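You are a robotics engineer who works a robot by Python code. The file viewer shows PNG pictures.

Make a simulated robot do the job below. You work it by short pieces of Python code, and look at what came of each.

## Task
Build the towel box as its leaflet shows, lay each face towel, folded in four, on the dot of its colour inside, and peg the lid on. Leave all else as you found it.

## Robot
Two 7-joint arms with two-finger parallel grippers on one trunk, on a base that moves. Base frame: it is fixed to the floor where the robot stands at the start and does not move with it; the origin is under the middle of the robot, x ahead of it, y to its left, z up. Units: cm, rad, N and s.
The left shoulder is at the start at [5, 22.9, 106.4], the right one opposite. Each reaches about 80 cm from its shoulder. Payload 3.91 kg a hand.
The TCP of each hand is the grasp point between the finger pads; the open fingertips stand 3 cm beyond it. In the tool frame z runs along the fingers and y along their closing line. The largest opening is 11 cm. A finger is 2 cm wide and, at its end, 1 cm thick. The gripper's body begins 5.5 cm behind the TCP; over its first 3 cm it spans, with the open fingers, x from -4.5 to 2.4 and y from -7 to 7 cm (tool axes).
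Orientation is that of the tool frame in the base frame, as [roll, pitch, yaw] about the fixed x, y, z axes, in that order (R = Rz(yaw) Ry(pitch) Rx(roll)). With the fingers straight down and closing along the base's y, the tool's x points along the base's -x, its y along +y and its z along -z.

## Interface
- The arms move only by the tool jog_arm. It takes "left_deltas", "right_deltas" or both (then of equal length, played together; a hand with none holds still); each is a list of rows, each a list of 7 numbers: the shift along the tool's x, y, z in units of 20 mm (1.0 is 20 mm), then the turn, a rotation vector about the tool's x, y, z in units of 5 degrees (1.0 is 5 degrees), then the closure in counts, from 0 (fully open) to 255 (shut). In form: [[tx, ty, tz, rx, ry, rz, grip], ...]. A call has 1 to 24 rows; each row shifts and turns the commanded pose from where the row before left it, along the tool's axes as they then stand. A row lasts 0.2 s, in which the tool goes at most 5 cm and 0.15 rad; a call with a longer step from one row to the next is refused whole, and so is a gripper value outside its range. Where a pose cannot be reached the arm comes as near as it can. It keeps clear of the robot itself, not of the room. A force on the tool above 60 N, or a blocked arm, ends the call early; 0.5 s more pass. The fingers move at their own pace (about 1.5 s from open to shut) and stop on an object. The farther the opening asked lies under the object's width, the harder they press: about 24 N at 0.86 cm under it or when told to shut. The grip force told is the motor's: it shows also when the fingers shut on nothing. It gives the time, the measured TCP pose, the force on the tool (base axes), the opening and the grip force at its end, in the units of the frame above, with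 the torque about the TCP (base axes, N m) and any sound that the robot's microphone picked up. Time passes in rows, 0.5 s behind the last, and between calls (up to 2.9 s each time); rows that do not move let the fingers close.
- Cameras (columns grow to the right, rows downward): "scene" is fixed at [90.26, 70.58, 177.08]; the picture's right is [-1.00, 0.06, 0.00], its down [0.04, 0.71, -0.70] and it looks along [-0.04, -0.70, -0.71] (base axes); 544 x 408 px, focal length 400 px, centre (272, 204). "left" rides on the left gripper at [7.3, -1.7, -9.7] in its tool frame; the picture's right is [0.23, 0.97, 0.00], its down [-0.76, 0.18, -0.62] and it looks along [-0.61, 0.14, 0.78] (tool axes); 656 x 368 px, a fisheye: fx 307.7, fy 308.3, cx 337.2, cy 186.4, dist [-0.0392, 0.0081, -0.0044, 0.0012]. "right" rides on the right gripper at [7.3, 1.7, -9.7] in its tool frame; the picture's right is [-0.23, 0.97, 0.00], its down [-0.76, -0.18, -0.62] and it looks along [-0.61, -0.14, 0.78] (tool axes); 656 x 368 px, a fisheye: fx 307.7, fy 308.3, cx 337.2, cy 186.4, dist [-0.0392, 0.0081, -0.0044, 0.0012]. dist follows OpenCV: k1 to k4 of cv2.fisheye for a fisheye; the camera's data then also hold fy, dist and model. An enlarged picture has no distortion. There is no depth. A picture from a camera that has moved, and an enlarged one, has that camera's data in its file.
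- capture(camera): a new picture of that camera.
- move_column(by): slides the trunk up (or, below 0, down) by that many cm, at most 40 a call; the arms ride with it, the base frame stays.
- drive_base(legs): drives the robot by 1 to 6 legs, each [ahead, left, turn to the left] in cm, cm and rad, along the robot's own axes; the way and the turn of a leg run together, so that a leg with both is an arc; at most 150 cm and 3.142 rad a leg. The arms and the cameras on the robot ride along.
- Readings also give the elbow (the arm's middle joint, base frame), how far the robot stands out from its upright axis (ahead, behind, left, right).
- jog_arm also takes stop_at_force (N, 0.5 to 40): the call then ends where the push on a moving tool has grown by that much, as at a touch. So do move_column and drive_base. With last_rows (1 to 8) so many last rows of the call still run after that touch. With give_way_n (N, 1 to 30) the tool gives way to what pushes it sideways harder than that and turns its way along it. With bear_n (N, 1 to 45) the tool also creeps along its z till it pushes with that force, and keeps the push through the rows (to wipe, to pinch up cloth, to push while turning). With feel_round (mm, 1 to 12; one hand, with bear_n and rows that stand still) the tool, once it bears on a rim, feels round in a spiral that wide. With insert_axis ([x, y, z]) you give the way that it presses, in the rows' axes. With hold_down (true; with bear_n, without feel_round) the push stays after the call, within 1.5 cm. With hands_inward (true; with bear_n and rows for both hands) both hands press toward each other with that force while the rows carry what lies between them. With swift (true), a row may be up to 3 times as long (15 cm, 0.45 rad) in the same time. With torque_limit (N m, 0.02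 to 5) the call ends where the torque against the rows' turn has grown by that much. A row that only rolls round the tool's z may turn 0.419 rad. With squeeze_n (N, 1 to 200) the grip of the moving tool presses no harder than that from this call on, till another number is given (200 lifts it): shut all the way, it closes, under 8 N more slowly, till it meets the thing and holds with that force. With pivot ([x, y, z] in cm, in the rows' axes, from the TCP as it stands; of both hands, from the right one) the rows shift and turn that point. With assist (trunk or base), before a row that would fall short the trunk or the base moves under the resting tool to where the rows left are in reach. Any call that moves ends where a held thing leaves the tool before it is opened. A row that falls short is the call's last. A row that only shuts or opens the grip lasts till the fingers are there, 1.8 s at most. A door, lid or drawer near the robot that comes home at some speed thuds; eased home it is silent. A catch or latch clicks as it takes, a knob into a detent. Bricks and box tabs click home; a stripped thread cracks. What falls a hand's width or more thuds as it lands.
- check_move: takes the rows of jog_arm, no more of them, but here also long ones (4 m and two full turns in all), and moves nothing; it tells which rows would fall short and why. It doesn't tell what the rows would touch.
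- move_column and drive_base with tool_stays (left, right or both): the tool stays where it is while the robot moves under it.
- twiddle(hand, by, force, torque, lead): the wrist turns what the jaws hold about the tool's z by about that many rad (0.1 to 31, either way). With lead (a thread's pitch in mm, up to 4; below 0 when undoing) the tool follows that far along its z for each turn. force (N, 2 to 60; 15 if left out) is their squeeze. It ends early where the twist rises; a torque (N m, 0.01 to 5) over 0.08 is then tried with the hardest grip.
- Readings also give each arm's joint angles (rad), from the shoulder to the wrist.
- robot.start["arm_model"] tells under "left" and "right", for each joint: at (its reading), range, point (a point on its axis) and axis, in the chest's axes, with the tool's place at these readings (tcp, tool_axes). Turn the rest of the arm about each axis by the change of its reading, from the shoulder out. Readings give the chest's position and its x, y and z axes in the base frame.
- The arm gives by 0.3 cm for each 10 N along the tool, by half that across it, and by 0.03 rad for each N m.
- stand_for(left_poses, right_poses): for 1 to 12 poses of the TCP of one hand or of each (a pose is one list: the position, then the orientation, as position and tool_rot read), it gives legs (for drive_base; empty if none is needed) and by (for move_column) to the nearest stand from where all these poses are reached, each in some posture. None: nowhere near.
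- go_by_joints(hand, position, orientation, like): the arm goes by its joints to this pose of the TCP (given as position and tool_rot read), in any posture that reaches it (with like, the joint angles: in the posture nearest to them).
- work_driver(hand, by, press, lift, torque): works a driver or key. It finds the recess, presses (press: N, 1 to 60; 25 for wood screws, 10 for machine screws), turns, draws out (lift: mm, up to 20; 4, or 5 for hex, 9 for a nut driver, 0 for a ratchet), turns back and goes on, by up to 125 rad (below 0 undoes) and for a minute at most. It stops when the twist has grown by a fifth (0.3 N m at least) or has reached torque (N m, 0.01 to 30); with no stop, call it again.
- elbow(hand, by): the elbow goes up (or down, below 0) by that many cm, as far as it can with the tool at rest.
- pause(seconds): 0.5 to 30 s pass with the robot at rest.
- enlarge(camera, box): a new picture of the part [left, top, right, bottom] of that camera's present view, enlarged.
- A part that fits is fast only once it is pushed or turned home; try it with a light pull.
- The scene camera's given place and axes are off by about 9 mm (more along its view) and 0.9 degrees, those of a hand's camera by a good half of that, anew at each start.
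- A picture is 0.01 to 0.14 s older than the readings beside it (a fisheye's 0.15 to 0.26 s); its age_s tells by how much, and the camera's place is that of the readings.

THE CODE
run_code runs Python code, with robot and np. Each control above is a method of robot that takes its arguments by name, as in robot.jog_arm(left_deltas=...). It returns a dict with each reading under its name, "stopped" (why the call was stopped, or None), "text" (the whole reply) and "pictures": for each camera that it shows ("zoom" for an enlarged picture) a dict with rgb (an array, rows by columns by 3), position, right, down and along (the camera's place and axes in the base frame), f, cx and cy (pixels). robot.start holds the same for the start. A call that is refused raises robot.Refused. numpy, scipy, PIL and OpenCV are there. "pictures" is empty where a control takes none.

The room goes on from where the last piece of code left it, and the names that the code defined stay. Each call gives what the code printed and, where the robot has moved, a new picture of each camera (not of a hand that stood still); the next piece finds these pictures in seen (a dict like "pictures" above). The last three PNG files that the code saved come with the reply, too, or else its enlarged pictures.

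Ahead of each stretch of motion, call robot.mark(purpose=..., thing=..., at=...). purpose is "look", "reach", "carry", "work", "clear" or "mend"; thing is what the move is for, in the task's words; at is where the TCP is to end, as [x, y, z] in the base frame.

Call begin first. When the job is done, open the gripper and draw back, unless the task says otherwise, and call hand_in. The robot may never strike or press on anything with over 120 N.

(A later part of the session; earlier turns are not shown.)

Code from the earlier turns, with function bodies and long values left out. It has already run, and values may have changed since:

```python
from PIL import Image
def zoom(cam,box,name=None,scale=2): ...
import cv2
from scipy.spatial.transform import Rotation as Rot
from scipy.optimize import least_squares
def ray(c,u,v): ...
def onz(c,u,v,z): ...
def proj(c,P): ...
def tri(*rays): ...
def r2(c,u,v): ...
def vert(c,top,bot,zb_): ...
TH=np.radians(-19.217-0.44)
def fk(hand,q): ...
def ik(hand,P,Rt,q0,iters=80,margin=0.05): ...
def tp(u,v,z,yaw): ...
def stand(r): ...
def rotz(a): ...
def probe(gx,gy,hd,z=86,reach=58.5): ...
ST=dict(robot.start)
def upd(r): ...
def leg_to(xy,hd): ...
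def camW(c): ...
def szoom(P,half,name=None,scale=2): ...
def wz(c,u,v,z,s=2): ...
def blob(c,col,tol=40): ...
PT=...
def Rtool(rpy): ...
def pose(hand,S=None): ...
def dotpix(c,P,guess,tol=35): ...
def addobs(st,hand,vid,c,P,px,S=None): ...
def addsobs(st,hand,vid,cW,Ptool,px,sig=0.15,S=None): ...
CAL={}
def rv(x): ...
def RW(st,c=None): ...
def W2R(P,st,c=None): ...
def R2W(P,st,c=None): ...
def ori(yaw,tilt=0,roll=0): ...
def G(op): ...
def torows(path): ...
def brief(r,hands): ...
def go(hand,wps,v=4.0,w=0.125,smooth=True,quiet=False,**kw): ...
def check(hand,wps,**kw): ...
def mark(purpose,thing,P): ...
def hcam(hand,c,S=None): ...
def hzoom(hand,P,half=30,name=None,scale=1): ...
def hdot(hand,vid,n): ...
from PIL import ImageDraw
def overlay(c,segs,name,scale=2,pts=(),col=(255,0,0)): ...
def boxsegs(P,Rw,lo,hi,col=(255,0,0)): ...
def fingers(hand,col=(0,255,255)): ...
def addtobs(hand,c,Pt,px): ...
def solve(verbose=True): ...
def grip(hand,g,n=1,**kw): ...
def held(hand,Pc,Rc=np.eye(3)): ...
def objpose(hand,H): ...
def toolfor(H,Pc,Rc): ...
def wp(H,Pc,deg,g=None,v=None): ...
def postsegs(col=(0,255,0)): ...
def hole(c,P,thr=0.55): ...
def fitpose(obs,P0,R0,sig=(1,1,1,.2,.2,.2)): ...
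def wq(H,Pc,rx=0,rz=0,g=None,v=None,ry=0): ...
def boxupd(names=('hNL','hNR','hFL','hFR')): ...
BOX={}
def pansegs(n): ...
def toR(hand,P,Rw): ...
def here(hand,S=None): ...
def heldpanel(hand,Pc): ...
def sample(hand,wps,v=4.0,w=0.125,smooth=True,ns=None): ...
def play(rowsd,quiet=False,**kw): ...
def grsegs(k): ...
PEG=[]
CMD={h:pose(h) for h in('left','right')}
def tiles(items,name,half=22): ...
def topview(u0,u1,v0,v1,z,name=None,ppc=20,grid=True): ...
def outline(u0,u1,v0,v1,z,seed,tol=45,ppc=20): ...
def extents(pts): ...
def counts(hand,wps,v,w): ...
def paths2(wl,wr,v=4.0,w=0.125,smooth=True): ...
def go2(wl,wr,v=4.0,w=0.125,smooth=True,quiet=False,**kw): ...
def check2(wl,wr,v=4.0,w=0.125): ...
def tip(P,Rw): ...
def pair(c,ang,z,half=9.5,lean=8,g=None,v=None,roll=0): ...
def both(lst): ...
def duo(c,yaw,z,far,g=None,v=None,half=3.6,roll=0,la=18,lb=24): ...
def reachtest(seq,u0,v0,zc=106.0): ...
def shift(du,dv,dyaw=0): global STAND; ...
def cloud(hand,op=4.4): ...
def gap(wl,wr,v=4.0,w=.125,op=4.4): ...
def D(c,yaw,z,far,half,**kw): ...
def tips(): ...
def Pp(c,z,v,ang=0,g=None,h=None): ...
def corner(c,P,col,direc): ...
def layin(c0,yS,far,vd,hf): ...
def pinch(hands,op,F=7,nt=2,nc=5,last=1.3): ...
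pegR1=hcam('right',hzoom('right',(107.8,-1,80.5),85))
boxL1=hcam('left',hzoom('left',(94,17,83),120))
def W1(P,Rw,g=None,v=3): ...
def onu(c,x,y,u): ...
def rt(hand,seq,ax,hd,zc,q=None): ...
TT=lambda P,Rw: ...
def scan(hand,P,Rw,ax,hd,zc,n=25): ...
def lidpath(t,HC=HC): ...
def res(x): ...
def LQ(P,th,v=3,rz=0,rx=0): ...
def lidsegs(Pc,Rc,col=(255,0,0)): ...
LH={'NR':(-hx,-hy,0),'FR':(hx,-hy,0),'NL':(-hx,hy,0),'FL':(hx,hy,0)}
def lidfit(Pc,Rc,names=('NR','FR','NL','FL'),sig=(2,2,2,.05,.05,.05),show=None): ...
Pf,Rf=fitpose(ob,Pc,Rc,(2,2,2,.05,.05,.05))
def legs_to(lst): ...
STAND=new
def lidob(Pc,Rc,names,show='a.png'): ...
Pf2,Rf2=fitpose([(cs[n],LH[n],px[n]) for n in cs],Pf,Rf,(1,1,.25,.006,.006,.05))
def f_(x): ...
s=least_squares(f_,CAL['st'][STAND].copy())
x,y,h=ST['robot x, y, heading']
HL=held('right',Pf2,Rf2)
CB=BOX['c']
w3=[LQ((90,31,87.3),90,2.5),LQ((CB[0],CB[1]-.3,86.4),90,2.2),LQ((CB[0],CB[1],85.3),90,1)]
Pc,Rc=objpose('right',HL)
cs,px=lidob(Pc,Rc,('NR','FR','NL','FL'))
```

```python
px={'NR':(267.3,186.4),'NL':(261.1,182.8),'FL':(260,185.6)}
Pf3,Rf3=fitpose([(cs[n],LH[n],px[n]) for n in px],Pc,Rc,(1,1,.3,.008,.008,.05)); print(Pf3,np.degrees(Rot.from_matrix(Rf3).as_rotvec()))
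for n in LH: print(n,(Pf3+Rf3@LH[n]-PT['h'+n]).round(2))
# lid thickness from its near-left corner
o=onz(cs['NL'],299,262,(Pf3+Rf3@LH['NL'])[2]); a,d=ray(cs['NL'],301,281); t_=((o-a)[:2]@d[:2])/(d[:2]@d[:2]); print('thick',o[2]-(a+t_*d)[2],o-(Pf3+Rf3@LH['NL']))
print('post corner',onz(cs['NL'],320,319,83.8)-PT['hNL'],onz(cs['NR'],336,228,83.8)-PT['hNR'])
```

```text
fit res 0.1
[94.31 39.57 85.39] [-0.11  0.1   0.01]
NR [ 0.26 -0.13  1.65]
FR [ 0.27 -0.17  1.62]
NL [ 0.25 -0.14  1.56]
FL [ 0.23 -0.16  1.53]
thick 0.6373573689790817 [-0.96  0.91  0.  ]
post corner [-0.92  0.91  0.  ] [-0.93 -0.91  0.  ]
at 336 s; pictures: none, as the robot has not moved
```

```python
HL=held('right',Pf3,Rf3); CMD['right']=pose('right')
F1=RW(STAND).T@ST['right_force']
r=go('right',[LQ((CB[0],CB[1],84.9),90,.5),LQ((CB[0],CB[1],84.33),90,.25)],stop_at_force=4)
print(RW(STAND).T@ST['right_force']-F1)
Pc,Rc=objpose('right',HL); print(Pc,np.degrees(Rot.from_matrix(Rc).as_rotvec()))
cs,px=lidob(np.r_[CB[:2],84.42],np.eye(3),('NR','NL','FL'))
for n in px: print(n,(onz(cs[n],*px[n],84.42)-PT['h'+n]).round(2))
```

```text
right W [94.32 39.88 87.79] x [ 0.93  0.02 -0.36] z [-0.36 -0.01 -0.93] F [ 0.29 -0.75 -1.3 ] M [ 0.23  0.01 -0.01] open 7.97 gf 23.5 
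   q [ 1.7   1.28 -1.74  1.37 -1.21  1.72  1.02] elbow [ 83.98  15.61 106.82] chest z 106.27
t 337.7 stopped: stopped in row 7 (right hand): the force on the tool changed by as much as was asked; the commanded pose now lies on the row's line, as far along as the tool got ["right joints allow a turn about the tool's z of: [1.92, -4.014]", "stopped in row 7 (right hand): the force on the tool changed by as much as was asked; the commanded pose now lies on the row's line, as far along as the tool got"]
[ 0.11 -0.28  1.6 ]
[94.05 39.73 84.59] [0.17 0.22 0.02]
NR [279.3 193.6] [0.97 0.98]
NL [272.8 192.8] [0.99 1.  ]
FL [267.9 196.9] [0.94 0.98]
NR [ 0.01 -0.11  0.62]
NL [ 0.04 -0.09  0.62]
FL [ 0.03 -0.09  0.62]
at 338 s; pictures: scene, right, a.png
```

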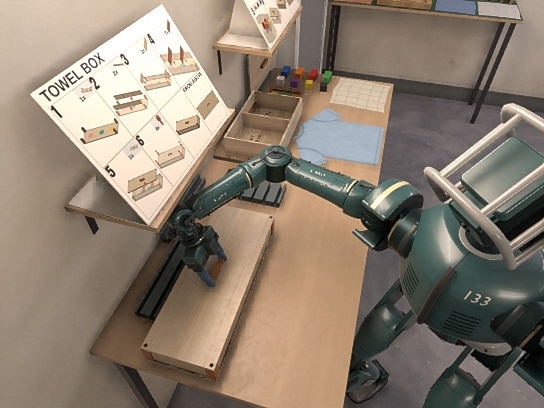

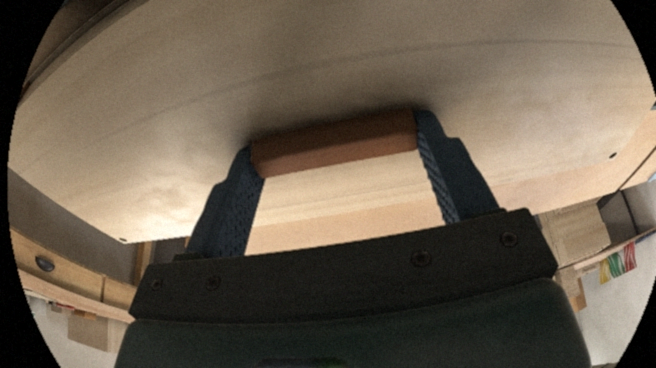

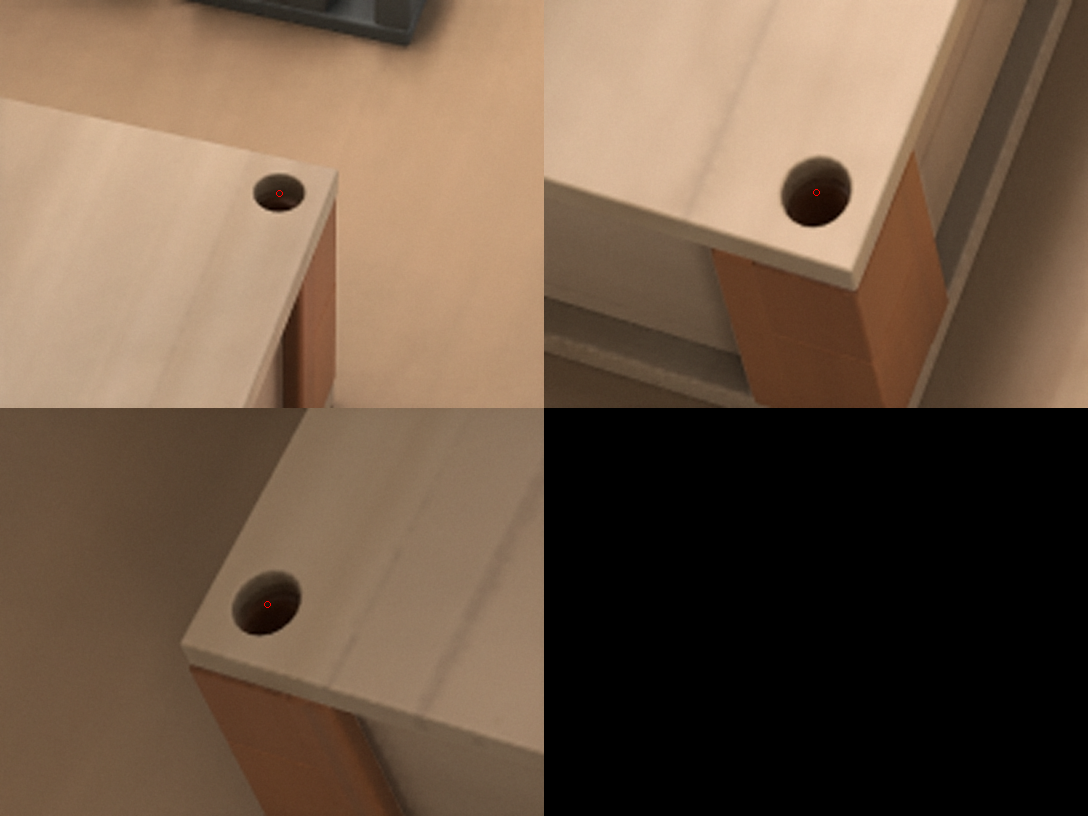

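```python
P_,Rw=here('right')
r=go('right',[(P_+[-.02,.05,-.14],Rw,None,.1)],smooth=False)
print(RW(STAND).T@ST['right_force']-F1)
cs,px=lidob(np.r_[CB[:2],84.42],np.eye(3),('NR','NL','FL'))
for n in px: print(n,(onz(cs[n],*px[n],84.42)-PT['h'+n]).round(2))
```

```text
right W [94.32 39.88 87.79] x [ 0.93  0.02 -0.36] z [-0.36 -0.01 -0.93] F [ 0.14 -0.91  0.7 ] M [ 0.23 -0.01  0.  ] open 7.97 gf 23.7 
   q [ 1.69  1.28 -1.74  1.37 -1.21  1.72  1.01] elbow [ 83.98  15.61 106.82] chest z 106.28
t 338.2 stopped: None ["right joints allow a turn about the tool's z of: [1.92, -4.014]"]
[-0.05 -0.44  3.6 ]
NR [279.3 193.6] [0.97 0.98]
NL [272.8 192.9] [0.99 1.  ]
FL [267.9 196.9] [0.94 0.98]
NR [ 0.01 -0.11  0.62]
NL [ 0.04 -0.09  0.62]
FL [ 0.03 -0.09  0.62]
at 338 s; pictures: scene, a.png
```

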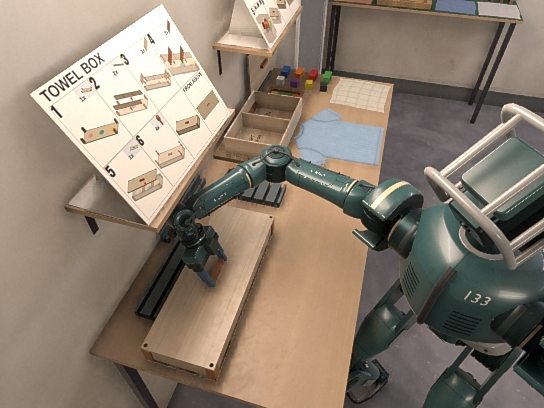

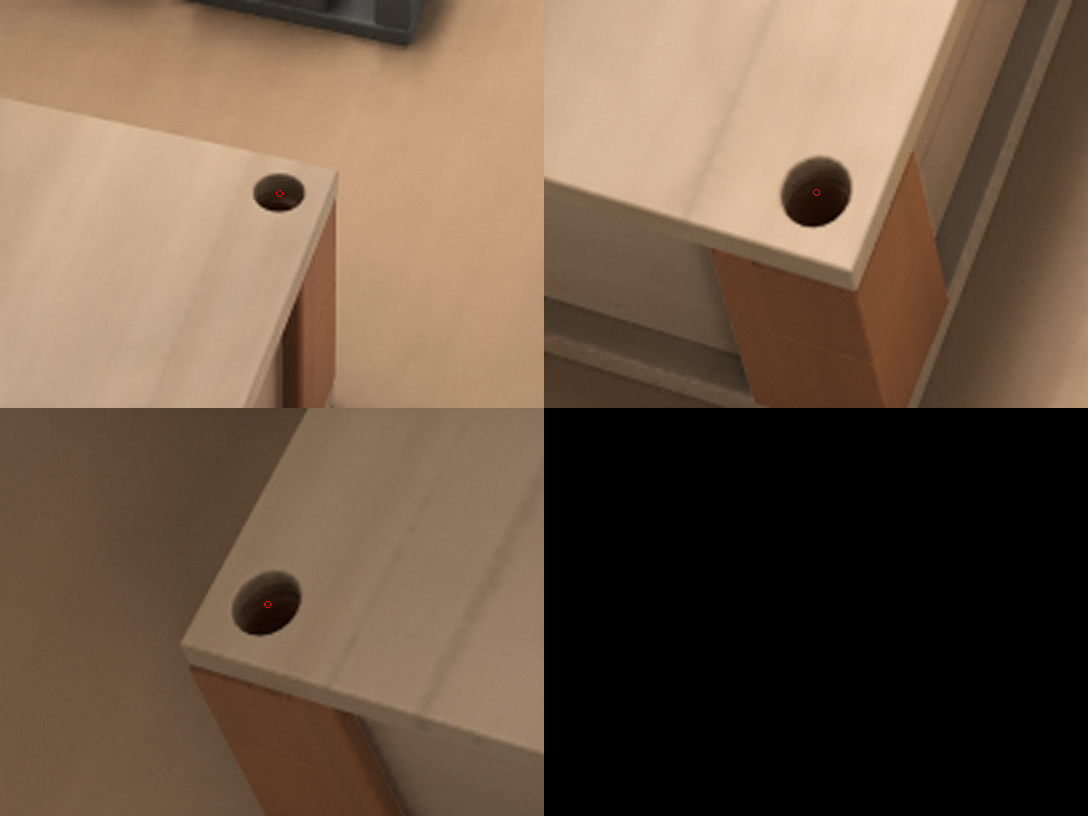

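```python
r=go('right',[(P_+[-.03,.125,-.08],Rw,None,.1)],smooth=False)
print(RW(STAND).T@ST['right_force']-F1)
cs,px=lidob(np.r_[CB[:2],84.42],np.eye(3),('NR','NL','FL'))
for n in px: print(n,(onz(cs[n],*px[n],84.44)-PT['h'+n]).round(2))
pc=szoom((107.8,-1,80),9,'b.png')
```

```text
right W [94.29 39.95 87.81] x [ 0.93  0.02 -0.36] z [-0.36 -0.01 -0.93] F [ 0.55 -1.72  1.  ] M [0.31 0.   0.  ] open 7.97 gf 23.7 
   q [ 1.69  1.27 -1.74  1.37 -1.21  1.72  1.02] elbow [ 83.98  15.61 106.82] chest z 106.28
t 338.7 stopped: None ["right joints allow a turn about the tool's z of: [1.92, -4.014]"]
[ 0.37 -1.25  3.9 ]
NR [279.1 196.1] [0.97 0.98]
NL [271.7 197.6] [0.99 1.  ]
FL [266.4 201.1] [0.94 0.98]
NR [-0.01 -0.02  0.64]
NL [ 0.02 -0.02  0.64]
FL [ 0.01 -0.02  0.64]
at 339 s; pictures: scene, a.png, b.png
```

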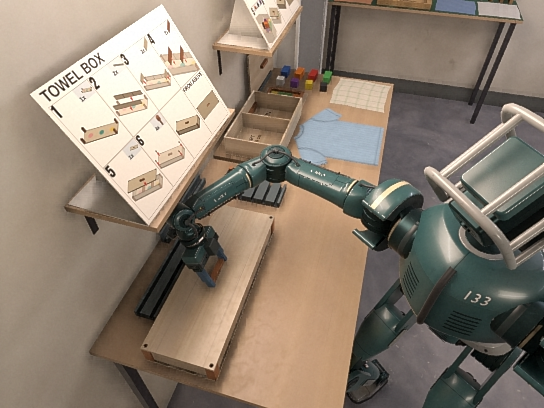

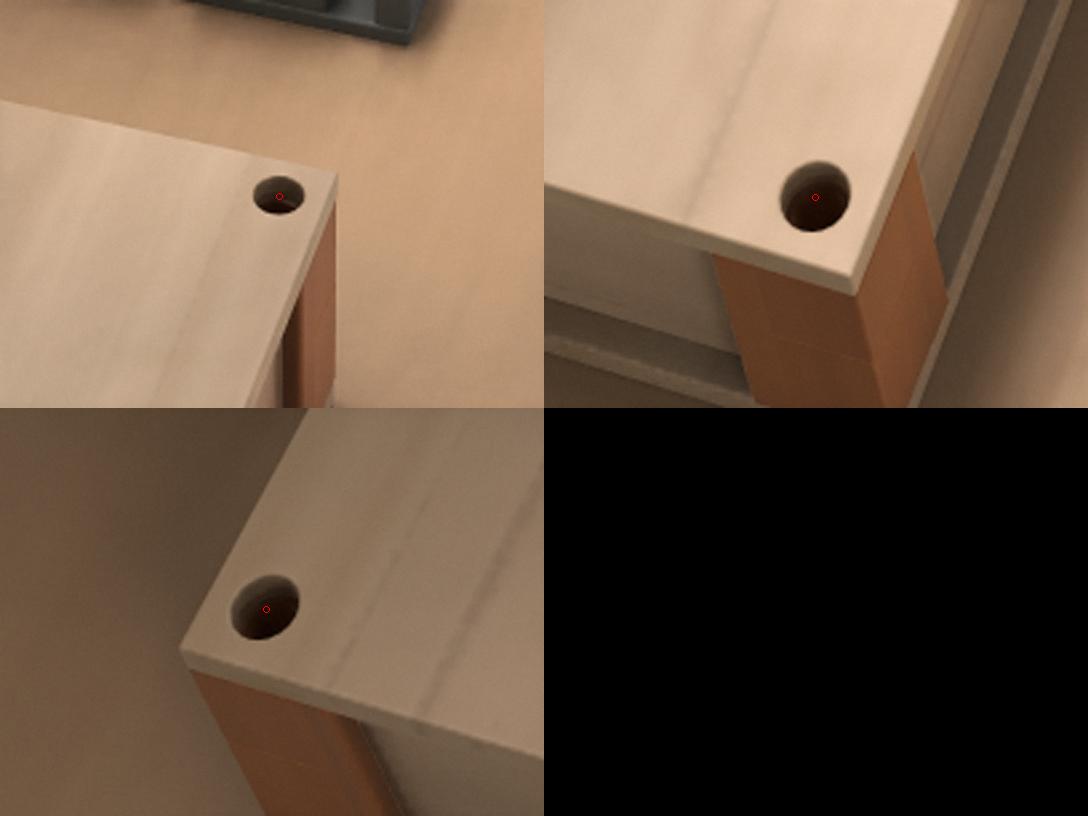

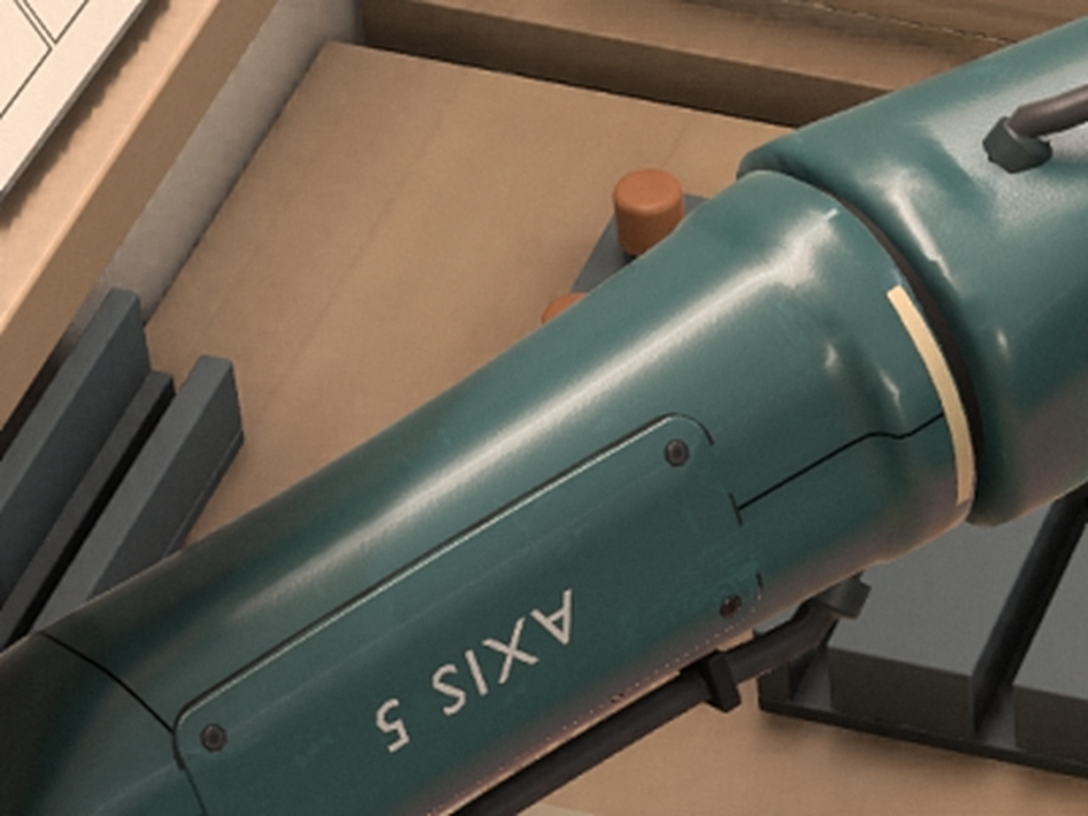

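```python
ZL=84.44
P_,Rw=here('right'); T_=tips()[1]; print(T_)
def shelfgap(wps,op=3,w=.125):
    cl_=cloud('right',op)[::4]; out=[]
    for p,Rt,g in sample('right',wps,w=w):
        pts=R2W(p,STAND)+cl_@(RW(STAND).T@Rt).T
        out.append(np.sqrt(np.maximum(97.7-pts[:,0],0)**2+np.maximum(116.2-pts[:,2],0)**2+np.maximum(np.abs(pts[:,1]-31)-22,0)**2).min())
    return np.round(out,1)
Rp=ori(-10,0); pg=PEG[3]
w4=[(P_+[.3,0,2.3],Rw,None,1.2),(tip((103,15,87),ori(-7,6)),ori(-7,6),G(3.4),3.5),(tip((pg[0]-.3,pg[1]+.3,85.5),Rp),Rp,None,3),(tip((pg[0],pg[1],83.3),Rp),Rp,None,1.5)]
check('right',w4); print(shelfgap(w4))
mark('clear','lid',w4[0][0])
r=play({'right':[[0,0,0,0,0,0,round(G(9.2))]]},quiet=True)
mark('reach','peg',w4[-1][0])
r=go('right',w4)
zp=hcam('right',hzoom('right',pg,75)); overlay(zp,fingers('right'),'a.png',1,pts=PEG)
pc=szoom((107.8,3,81),7); overlay(pc,fingers('right'),'b.png',pts=PEG)
```

```text
[93.2  39.93 85.02]
18 rows; every row is in reach
[5.5 5.2 4.3 3.4 3.  2.9 2.8 2.8 2.8 2.8 2.8 3.  3.3 3.8 4.2 4.9 5.8 6.6 6.9]
right W [107.68   5.91  86.34] x [ 0.98 -0.17  0.01] z [ 0. -0. -1.] F [ 0.22 -0.02  0.2 ] M [0.03 0.03 0.01] open 3.39 gf 0.1 
   q [ 1.73  1.71 -1.7   0.92 -1.61  1.57  0.31] elbow [ 77.62   3.71 105.12] chest z 106.24
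t 343.8 stopped: None ["right joints allow a turn about the tool's z of: [2.618, -3.316]"]
at 344 s; pictures: scene, right, a.png, b.png
```

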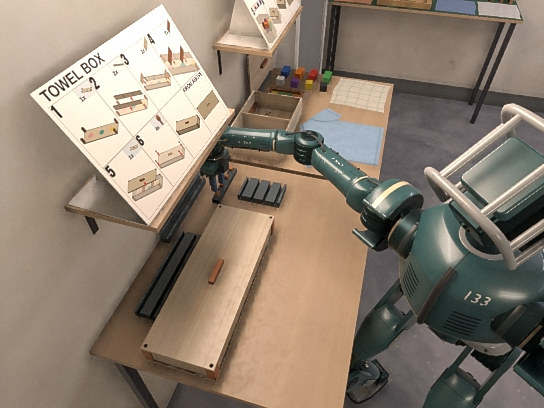

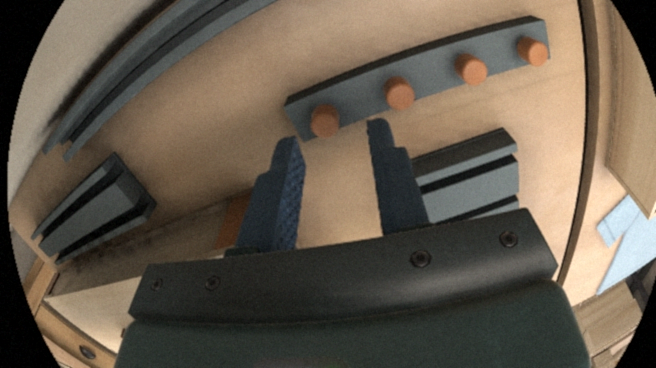

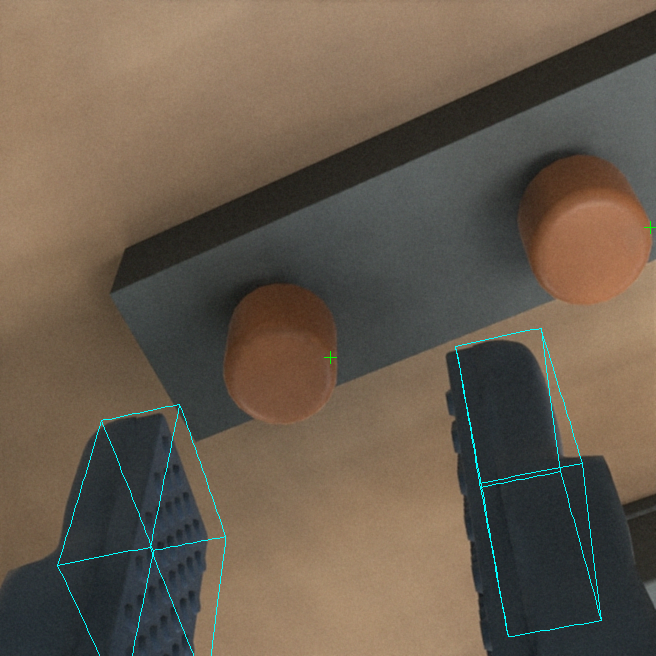

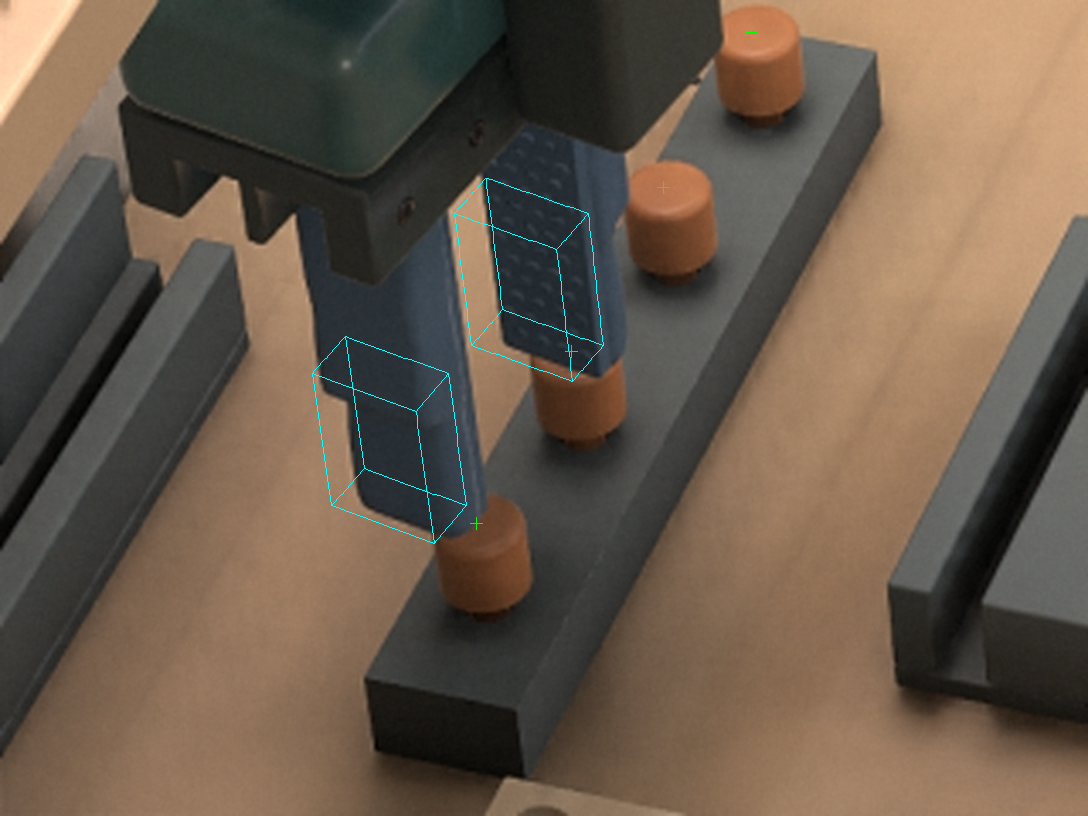

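```python
from scipy import ndimage as ndi
def pegmask(c,P,thr=None):
    im=cv2.GaussianBlur(c['rgb'].astype(np.float32),(0,0),1.0); s=(im[...,0]-im[...,1])/(im[...,0]+im[...,1]+8)
    u,v=proj(c,P); rad=0.8*c['f']/((P-c['position'])@c['along']); yy,xx=np.mgrid[:s.shape[0],:s.shape[1]]
    m=(s>(thr or .17)); m=cv2.morphologyEx(m.astype(np.uint8),cv2.MORPH_OPEN,cv2.getStructuringElement(cv2.MORPH_ELLIPSE,(int(rad*1.1)|1,)*2))
    n,lab=cv2.connectedComponents(m); d=np.where(m>0,np.hypot(xx-u,yy-v),1e9); j=np.unravel_index(d.argmin(),d.shape)
    m=(lab==lab[j]).astype(np.uint8); return max(cv2.findContours(m,cv2.RETR_EXTERNAL,cv2.CHAIN_APPROX_NONE)[0],key=len)[:,0]+0.5
TH_=np.linspace(0,2*np.pi,48,endpoint=False); DIRS=np.c_[np.cos(TH_[::2]),np.sin(TH_[::2])]
def pegpts(P,r=.8,h=1.6,e=.15,ax=np.eye(3)):
    ring=np.c_[np.cos(TH_),np.sin(TH_),0*TH_]; out=[]
    for a in(0,np.pi/4,np.pi/2):
        out.append(ring*(r-e+e*np.cos(a))+[0,0,-e+e*np.sin(a)]); out.append(ring*(r-e+e*np.cos(a))+[0,0,-h+e-e*np.sin(a)])
    return P+np.vstack(out)@ax.T
def projs(c,Ps):
    q=Ps-c['position']; z=q@c['along']; return np.c_[c['cx']+c['f']*(q@c['right'])/z,c['cy']+c.get('fy',c['f'])*(q@c['down'])/z]
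def silres(c,cn,P,r,h,e=.15,ax=np.eye(3)):
    return (((projs(c,pegpts(P,r,h,e,ax))@DIRS.T).max(0))-((cn@DIRS.T).max(0)+.5))*((P-c['position'])@c['along'])/c['f']
cR=hcam('right',seen['right'])
HP=[];SP=[];ims=[]
for i,(x,y) in enumerate([(533,52),(471,69),(399,93),(324,121)]):
    c=hcam('right',zoom('right',[x-30,y-30,x+30,y+30])); cn=pegmask(c,onz(cR,x,y,81)); HP.append((c,cn))
    im=c['rgb'].copy(); cv2.polylines(im,[cn.astype(np.int32)],True,(0,255,0)); ims.append(cv2.resize(im,(400,400)))
for i in(0,1):
    c=szoom(PEG[i]-[0,0,.5],2.5); cn=pegmask(c,PEG[i]-[0,0,.5]); SP.append((c,cn))
    im=c['rgb'].copy(); cv2.polylines(im,[cn.astype(np.int32)],True,(0,255,0)); ims.append(im[:400,72:472])
Image.fromarray(np.vstack([np.hstack(ims[:3]),np.hstack(ims[3:])])).save('a.png')
```

```text
at 344 s; pictures: a.png
```

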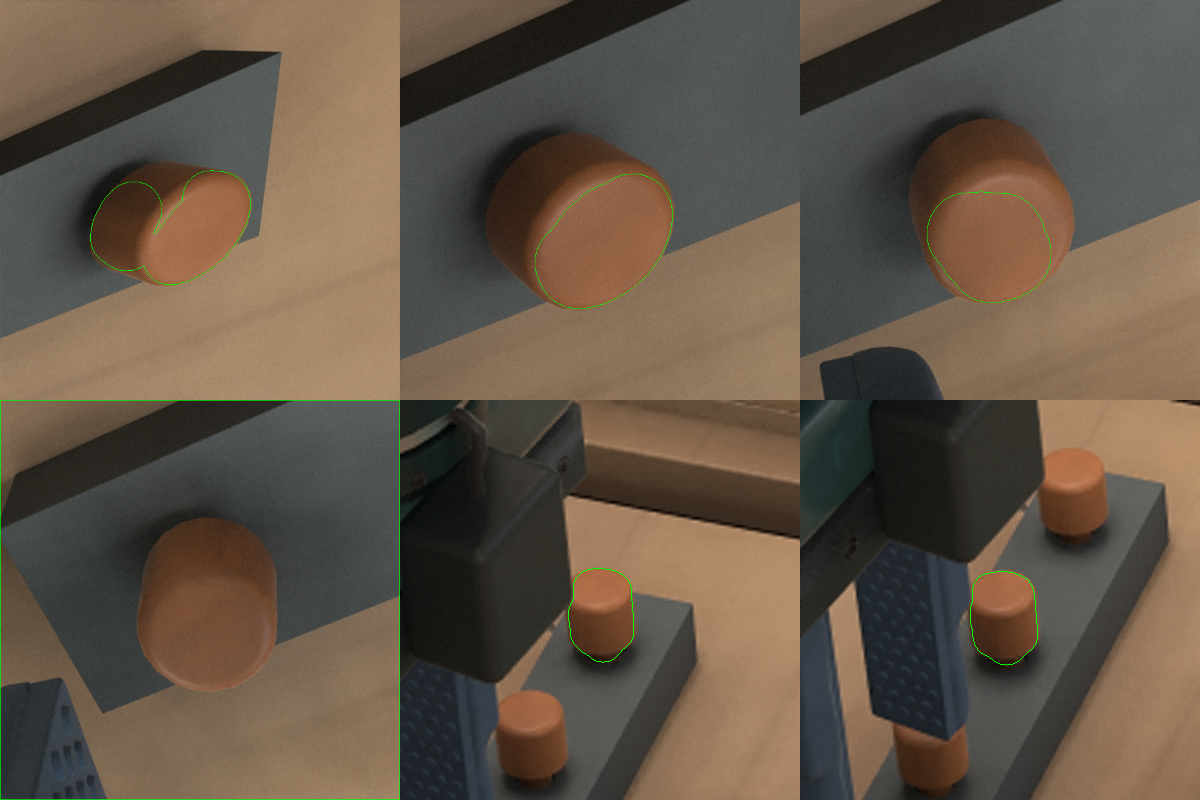

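```python
ims=[]
for i in range(4):
    c=HP[i][0]; cn=pegmask(c,onz(c,340,360,81),.125); HP[i]=(c,cn)
    im=c['rgb'].copy(); cv2.polylines(im,[cn.astype(np.int32)],True,(0,255,0)); ims.append(cv2.resize(im,(400,400)))
Image.fromarray(np.vstack([np.hstack(ims[:2]),np.hstack(ims[2:])])).save('a.png')
S_=[r2(pc,759,30),r2(pc,671,185),None,r2(pc,483,524)]
for z in(81,81.5): print(z,[ (o+d*(z-o[2])/d[2]).round(2) for o,d in [s for s in S_ if s]])
sp=4.55
def f_(x):
    return np.concatenate([silres(c,cn,np.array([x[0]+x[5]*(i-3),x[1]+(i-3)*sp,x[2]]),x[3],x[4]) for i,(c,cn) in enumerate(HP)])
s=least_squares(f_,[107.8,6.3,81.3,.8,1.6,0],loss='soft_l1',f_scale=.02); print(s.x,np.abs(s.fun).max(),np.std(s.fun))
print(tri(S_[3],ray(boxL1,131,135)),tri(S_[3],ray(pegR1,446,384)),tri(S_[0],ray(pegR1,370,607)))
```

```text
81 [array([107.71,  -7.61,  81.  ]), array([107.73,  -3.19,  81.  ]), array([107.68,   5.88,  81.  ])]
81.5 [array([107.47,  -7.07,  81.5 ]), array([107.49,  -2.67,  81.5 ]), array([107.44,   6.35,  81.5 ])]
[107.74   6.71  80.97   0.8    1.57  -0.05] 0.029436536399788178 0.0071846089633195555
(array([107.68,   5.92,  81.15]), [0.08851685904508977, 0.08851685904508572]) (array([107.42,   6.41,  81.59]), [0.025088893584660082, 0.02508889358465545]) (array([107.31,  -6.7 ,  81.84]), [0.0016146535315148477, 0.0016146535315365548])
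at 344 s; pictures: a.png
```

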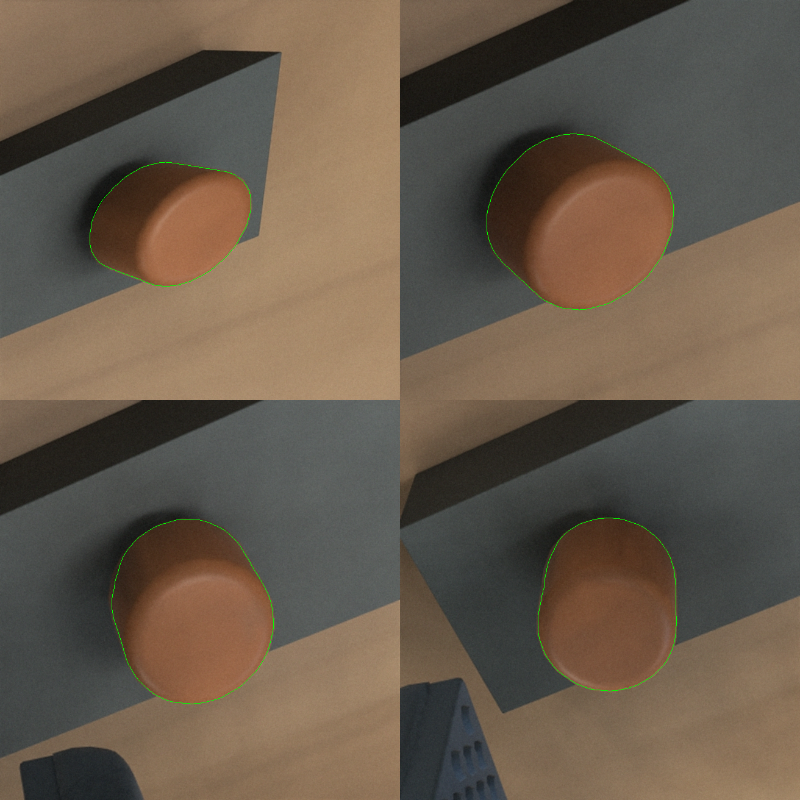

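```python
P_,Rw=here('right'); dcam=Rw@np.array([0,.14,0]); CAL['cam']['right'][1]+=.14
for c,cn in HP: c['position']=c['position']+dcam
sp=4.52
s=least_squares(f_,[107.8,6.3,81.3,.8,1.6,0],loss='soft_l1',f_scale=.02); print(s.x)
PH=[np.array([s.x[0]+s.x[5]*(i-3),s.x[1]+(i-3)*sp,s.x[2]]) for i in range(4)]
def pegtool(Ptop,Rw,depth=1.2):
    """TCP pose: tool axis meets the peg's axis 0.6 under its top, fingertips' middle `depth` under the top"""
    M=Ptop-[0,0,.6]; z=Rw[:,2]; return tip(M+z*(depth-.6)/-z[2],Rw)
Pg=pegtool(PH[3],Rp,1.25); print(Pg)
mark('reach','peg',Pg)
r=go('right',[(Pg+[0,0,1.9],Rp,G(2.8),1.0),(Pg,Rp,None,.9)],stop_at_force=4)
zp=hcam('right',hzoom('right',PH[3],60)); overlay(zp,fingers('right'),'a.png',1,pts=PH)
pc=szoom((107.8,5,81),4); overlay(pc,[],'b.png')
```

```text
[107.76   6.55  81.07   0.79   1.56  -0.05]
[107.76   6.55  82.82]
right W [107.76   6.61  82.82] x [ 0.98 -0.17  0.01] z [ 0. -0. -1.] F [ 0.07 -0.19  0.  ] M [ 0.05  0.01 -0.01] open 2.81 gf 0.0 
   q [ 1.68  1.7  -1.81  0.92 -1.5   1.45  0.33] elbow [ 77.91   4.05 105.15] chest z 106.24
t 345.9 stopped: None ["right joints allow a turn about the tool's z of: [2.618, -3.316]"]
at 346 s; pictures: scene, right, a.png, b.png
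```

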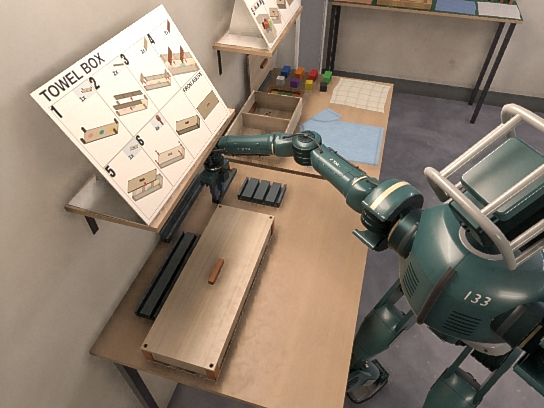

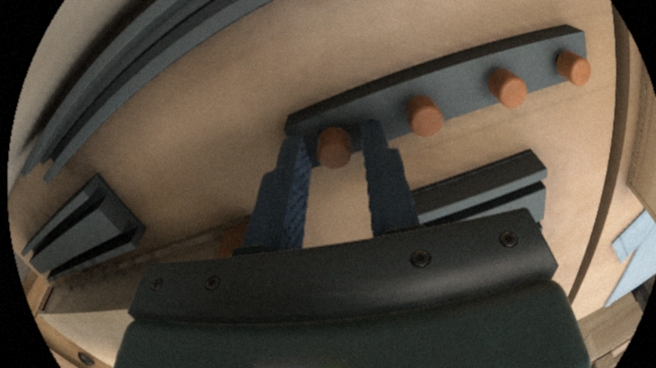

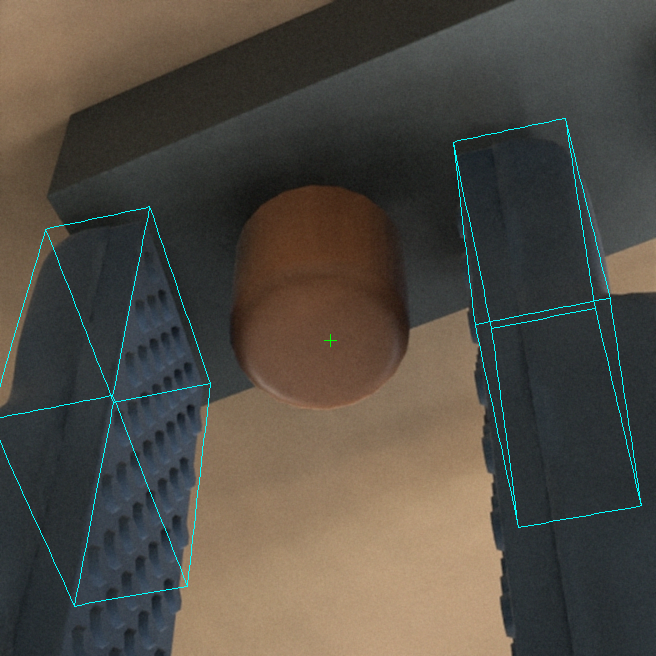

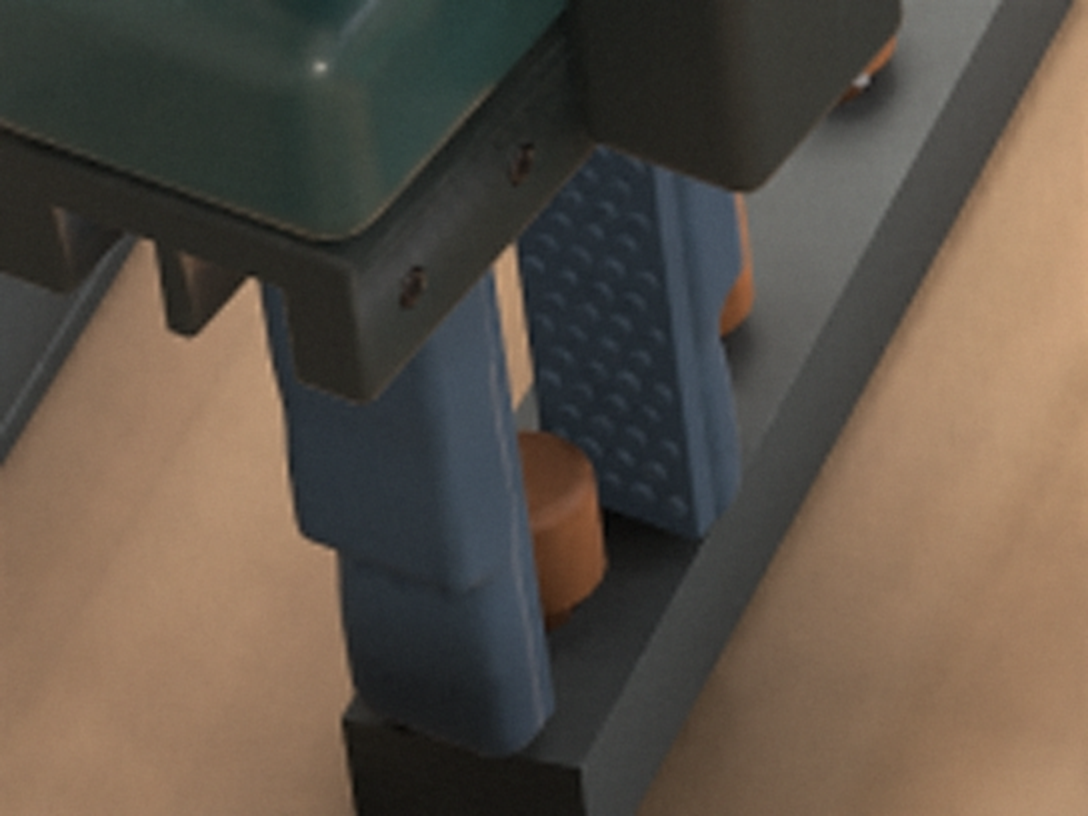

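```python
def closepeg(): return play({'right':[[0,0,0,0,0,0,round(G(2.0))],[0,0,0,0,0,0,round(G(1.5))],[0,0,0,0,0,0,255],[0,0,0,0,0,0,255]]})
F1=RW(STAND).T@ST['right_force']
r=closepeg()
def pegheld(P0,show='a.png',free_ax=False):
    c=hcam('right',hzoom('right',P0-[0,0,1.2],50)); return c
c1=pegheld(PH[3]); Pk,Rk=here('right')
HPg=held('right',PH[3],np.eye(3))
mark('carry','peg',Pk+[0,0,3.6])
r=go('right',[(Pk+[0,0,3.6],Rk,None,1.0)],stop_at_force=12)
Pt_,_=objpose('right',HPg)
c2=pegheld(Pt_); overlay(c2,[(Pt_,Pt_-[0,0,4])],'a.png',1,pts=[Pt_]); overlay(c1,[],'c.png',1,pts=[PH[3]])
pc=szoom((107.8,6,82),4); overlay(pc,[],'b.png')
```

```text
right W [107.76   6.51  82.82] x [ 0.98 -0.17  0.01] z [ 0. -0. -1.] F [-0.   0.   0.2] M [ 0.02 -0.    0.  ] open 1.45 gf 21.2 
   q [ 1.68  1.7  -1.81  0.92 -1.5   1.45  0.32] elbow [ 77.91   4.05 105.15] chest z 106.24
t 347.1 stopped: None ["right joints allow a turn about the tool's z of: [2.618, -3.316]"]
right W [107.72   6.52  86.43] x [ 0.98 -0.17  0.01] z [ 0. -0. -1.] F [-0.09 -0.04 -0.2 ] M [ 0.04 -0.   -0.01] open 1.45 gf 21.3 
   q [ 1.7   1.71 -1.67  0.93 -1.6   1.57  0.33] elbow [ 77.76   3.87 105.32] chest z 106.24
t 349.0 stopped: None ["right joints allow a turn about the tool's z of: [2.618, -3.316]"]
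at 349 s; pictures: scene, right, a.png, c.png, b.png
```

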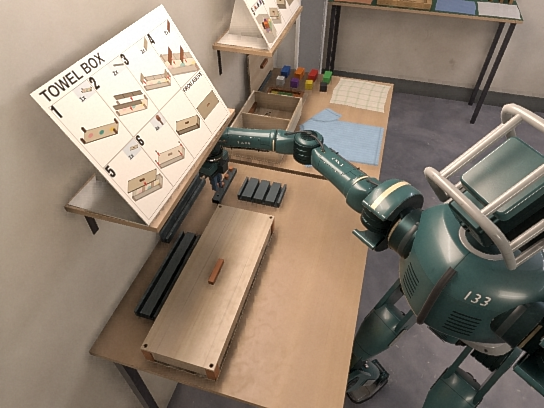

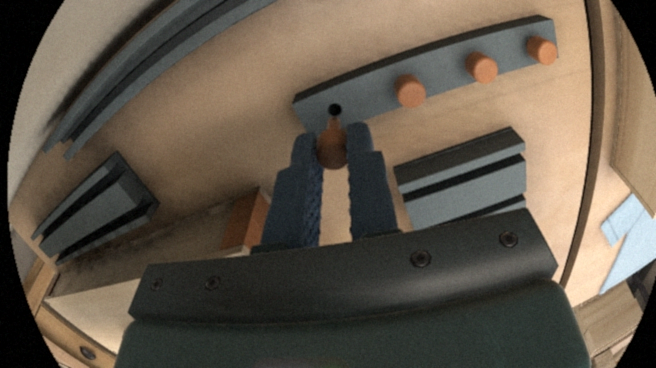

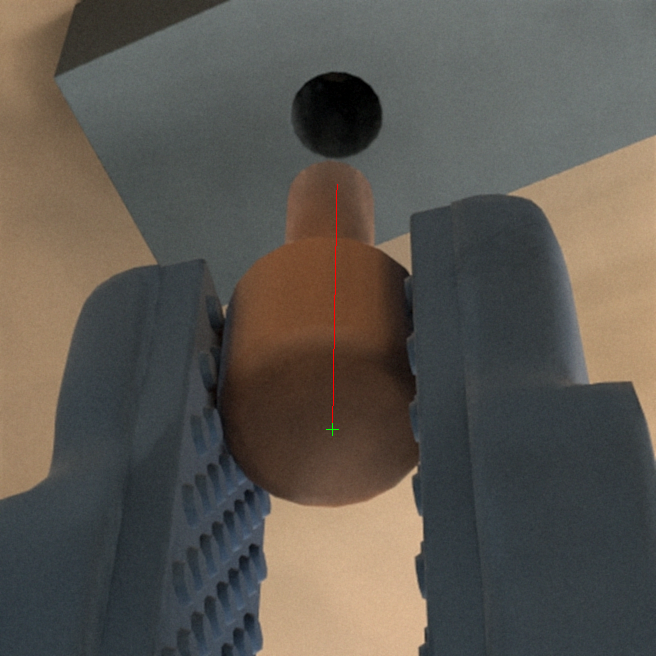

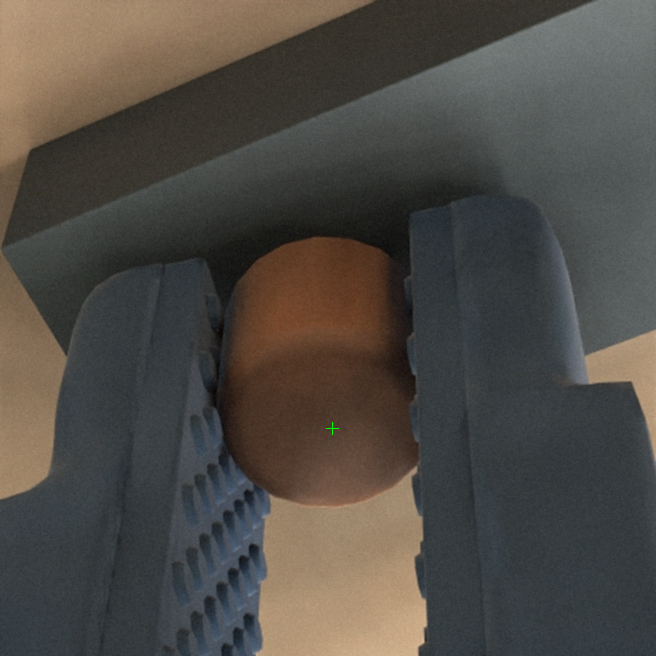

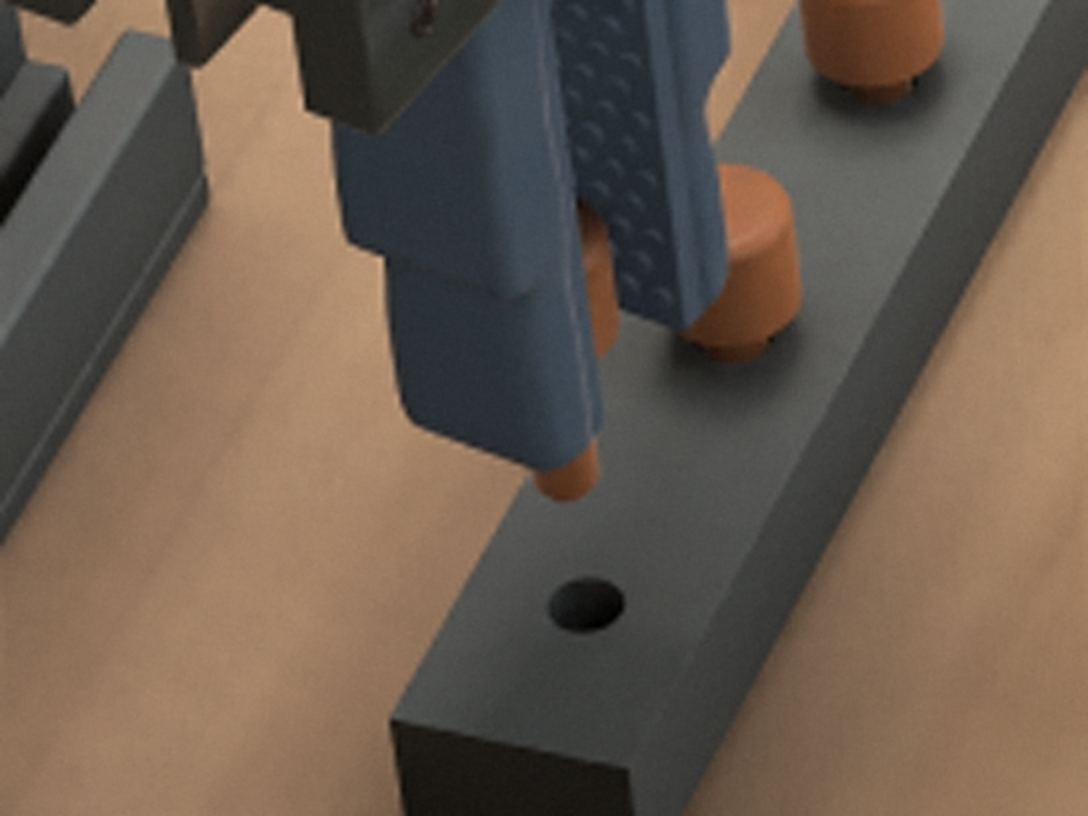

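```python
def pegmodel(P,Rr,L=3.9):
    ring=np.c_[np.cos(TH_),np.sin(TH_),0*TH_]
    head=pegpts(P,.79,1.56,.15,Rr)
    sh=np.vstack([ring*.4+[0,0,-1.56]]+[ring*(.4-.2+.2*np.cos(a))+[0,0,-L+.2-.2*np.sin(a)] for a in(0,.5,1,1.57)])@Rr.T+P
    return head,sh
def drawpeg(c,P,Rr,name,L=3.9,holes=(),scale=1):
    im=c['rgb'].copy(); 
    if scale>1: im=cv2.resize(im,None,fx=scale,fy=scale,interpolation=cv2.INTER_CUBIC)
    for pts in pegmodel(P,Rr,L):
        hull=cv2.convexHull(((projs(c,pts)*scale-.5)*16).astype(np.int32)); cv2.polylines(im,[hull],True,(0,255,0),1,cv2.LINE_AA,4)
    for Q,rad in holes:
        cv2.polylines(im,[((projs(c,Q+rad*np.c_[np.cos(TH_),np.sin(TH_),0*TH_])*scale-.5)*16).astype(np.int32)],True,(255,0,255),1,cv2.LINE_AA,4)
    Image.fromarray(im).save(name); return im
def f2(x):
    h_,s_=[projs(c2,p) for p in pegmodel(Pt_+np.r_[x[:2],0],np.eye(3),x[2])]
    return [h_[:,1].min()-237,h_[:,1].max()-506,h_[:,0].min()-219,s_[:,1].min()-160,(s_[48:,0].min()+s_[48:,0].max())/2-330.5]
s=least_squares(f2,[0,0,3.9]); print(s.x,s.fun)
Pt_=Pt_+np.r_[s.x[:2],0]; LP=s.x[2]; HPg=held('right',Pt_,np.eye(3)); print(HPg[0])
Q,ax=hole(c2,onz(c2,337,114,79.05)); print('holder hole',Q,ax,Pt_)
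drawpeg(c2,Pt_,np.eye(3),'a.png',LP)
HOL={n:np.r_[PT['h'+n][:2],ZL] for n in LH}
def PQ(P,rz=0,v=3,g=None): return wq(HPg,P,rz=rz,g=g,v=v)
H_=HOL['NR']
w5=[PQ((101,7,86.8),v=2.5),PQ((90,11,90),5),PQ(H_+[0,0,LP+1.5],10,v=2)]
check('right',w5+[PQ(H_+[0,0,1.5],10,v=1)]); print(shelfgap(w5,1.6))
```

```text
[0.04 0.03 3.75] [-0.61  0.67 -0.41  0.01  0.48]
[ 0.03 -0.08  1.75]
holder hole [107.67   6.59  79.05] [0.85 0.87] [107.77   6.59  84.69]
18 rows; every row is in reach
[6.8 6.6 6.1 5.4 4.6 4.  3.4 2.7 2.4 3.5 4.7 5.8 6.9 7.7 8. ]
at 349 s; pictures: scene, a.png
```

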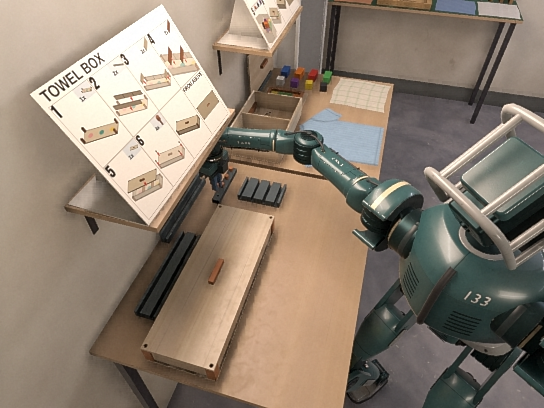

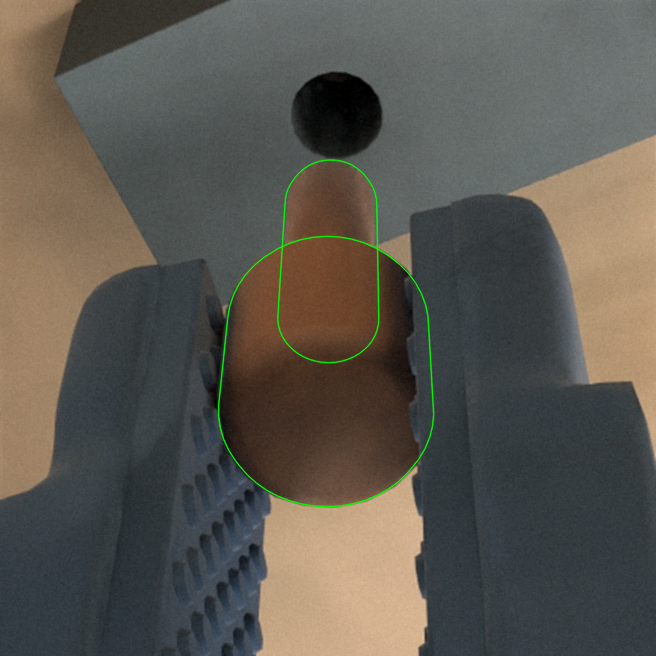

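```python
LP=3.85
mark('carry','peg',w5[-1][0])
r=go('right',w5)
Pt_,Rr_=objpose('right',HPg); print(Pt_,np.degrees(Rot.from_matrix(Rr_).as_rotvec()))
c3=hcam('right',hzoom('right',Pt_-[0,0,3],55)); drawpeg(c3,Pt_,Rr_,'a.png',LP,holes=[(H_,.5)])
c4=szoom(H_+[0,0,1.5],3.5); drawpeg(c4,Pt_,Rr_,'b.png',LP,holes=[(H_,.5)],scale=2)
```

```text
right W [85.49 15.27 91.42] x [ 1.   -0.    0.01] z [ 0.01 -0.   -1.  ] F [ 0.04 -0.09 -0.1 ] M [0.04 0.01 0.  ] open 1.45 gf 21.4 
   q [ 1.6   2.24 -1.41  2.14 -1.49  1.72  0.84] elbow [ 64.16  -5.31 105.55] chest z 106.17
t 352.2 stopped: None ["right joints allow a turn about the tool's z of: [2.094, -3.84]"]
[85.54 15.35 89.67] [-0.06 -0.08  9.97]
at 352 s; pictures: scene, right, a.png, b.png
```

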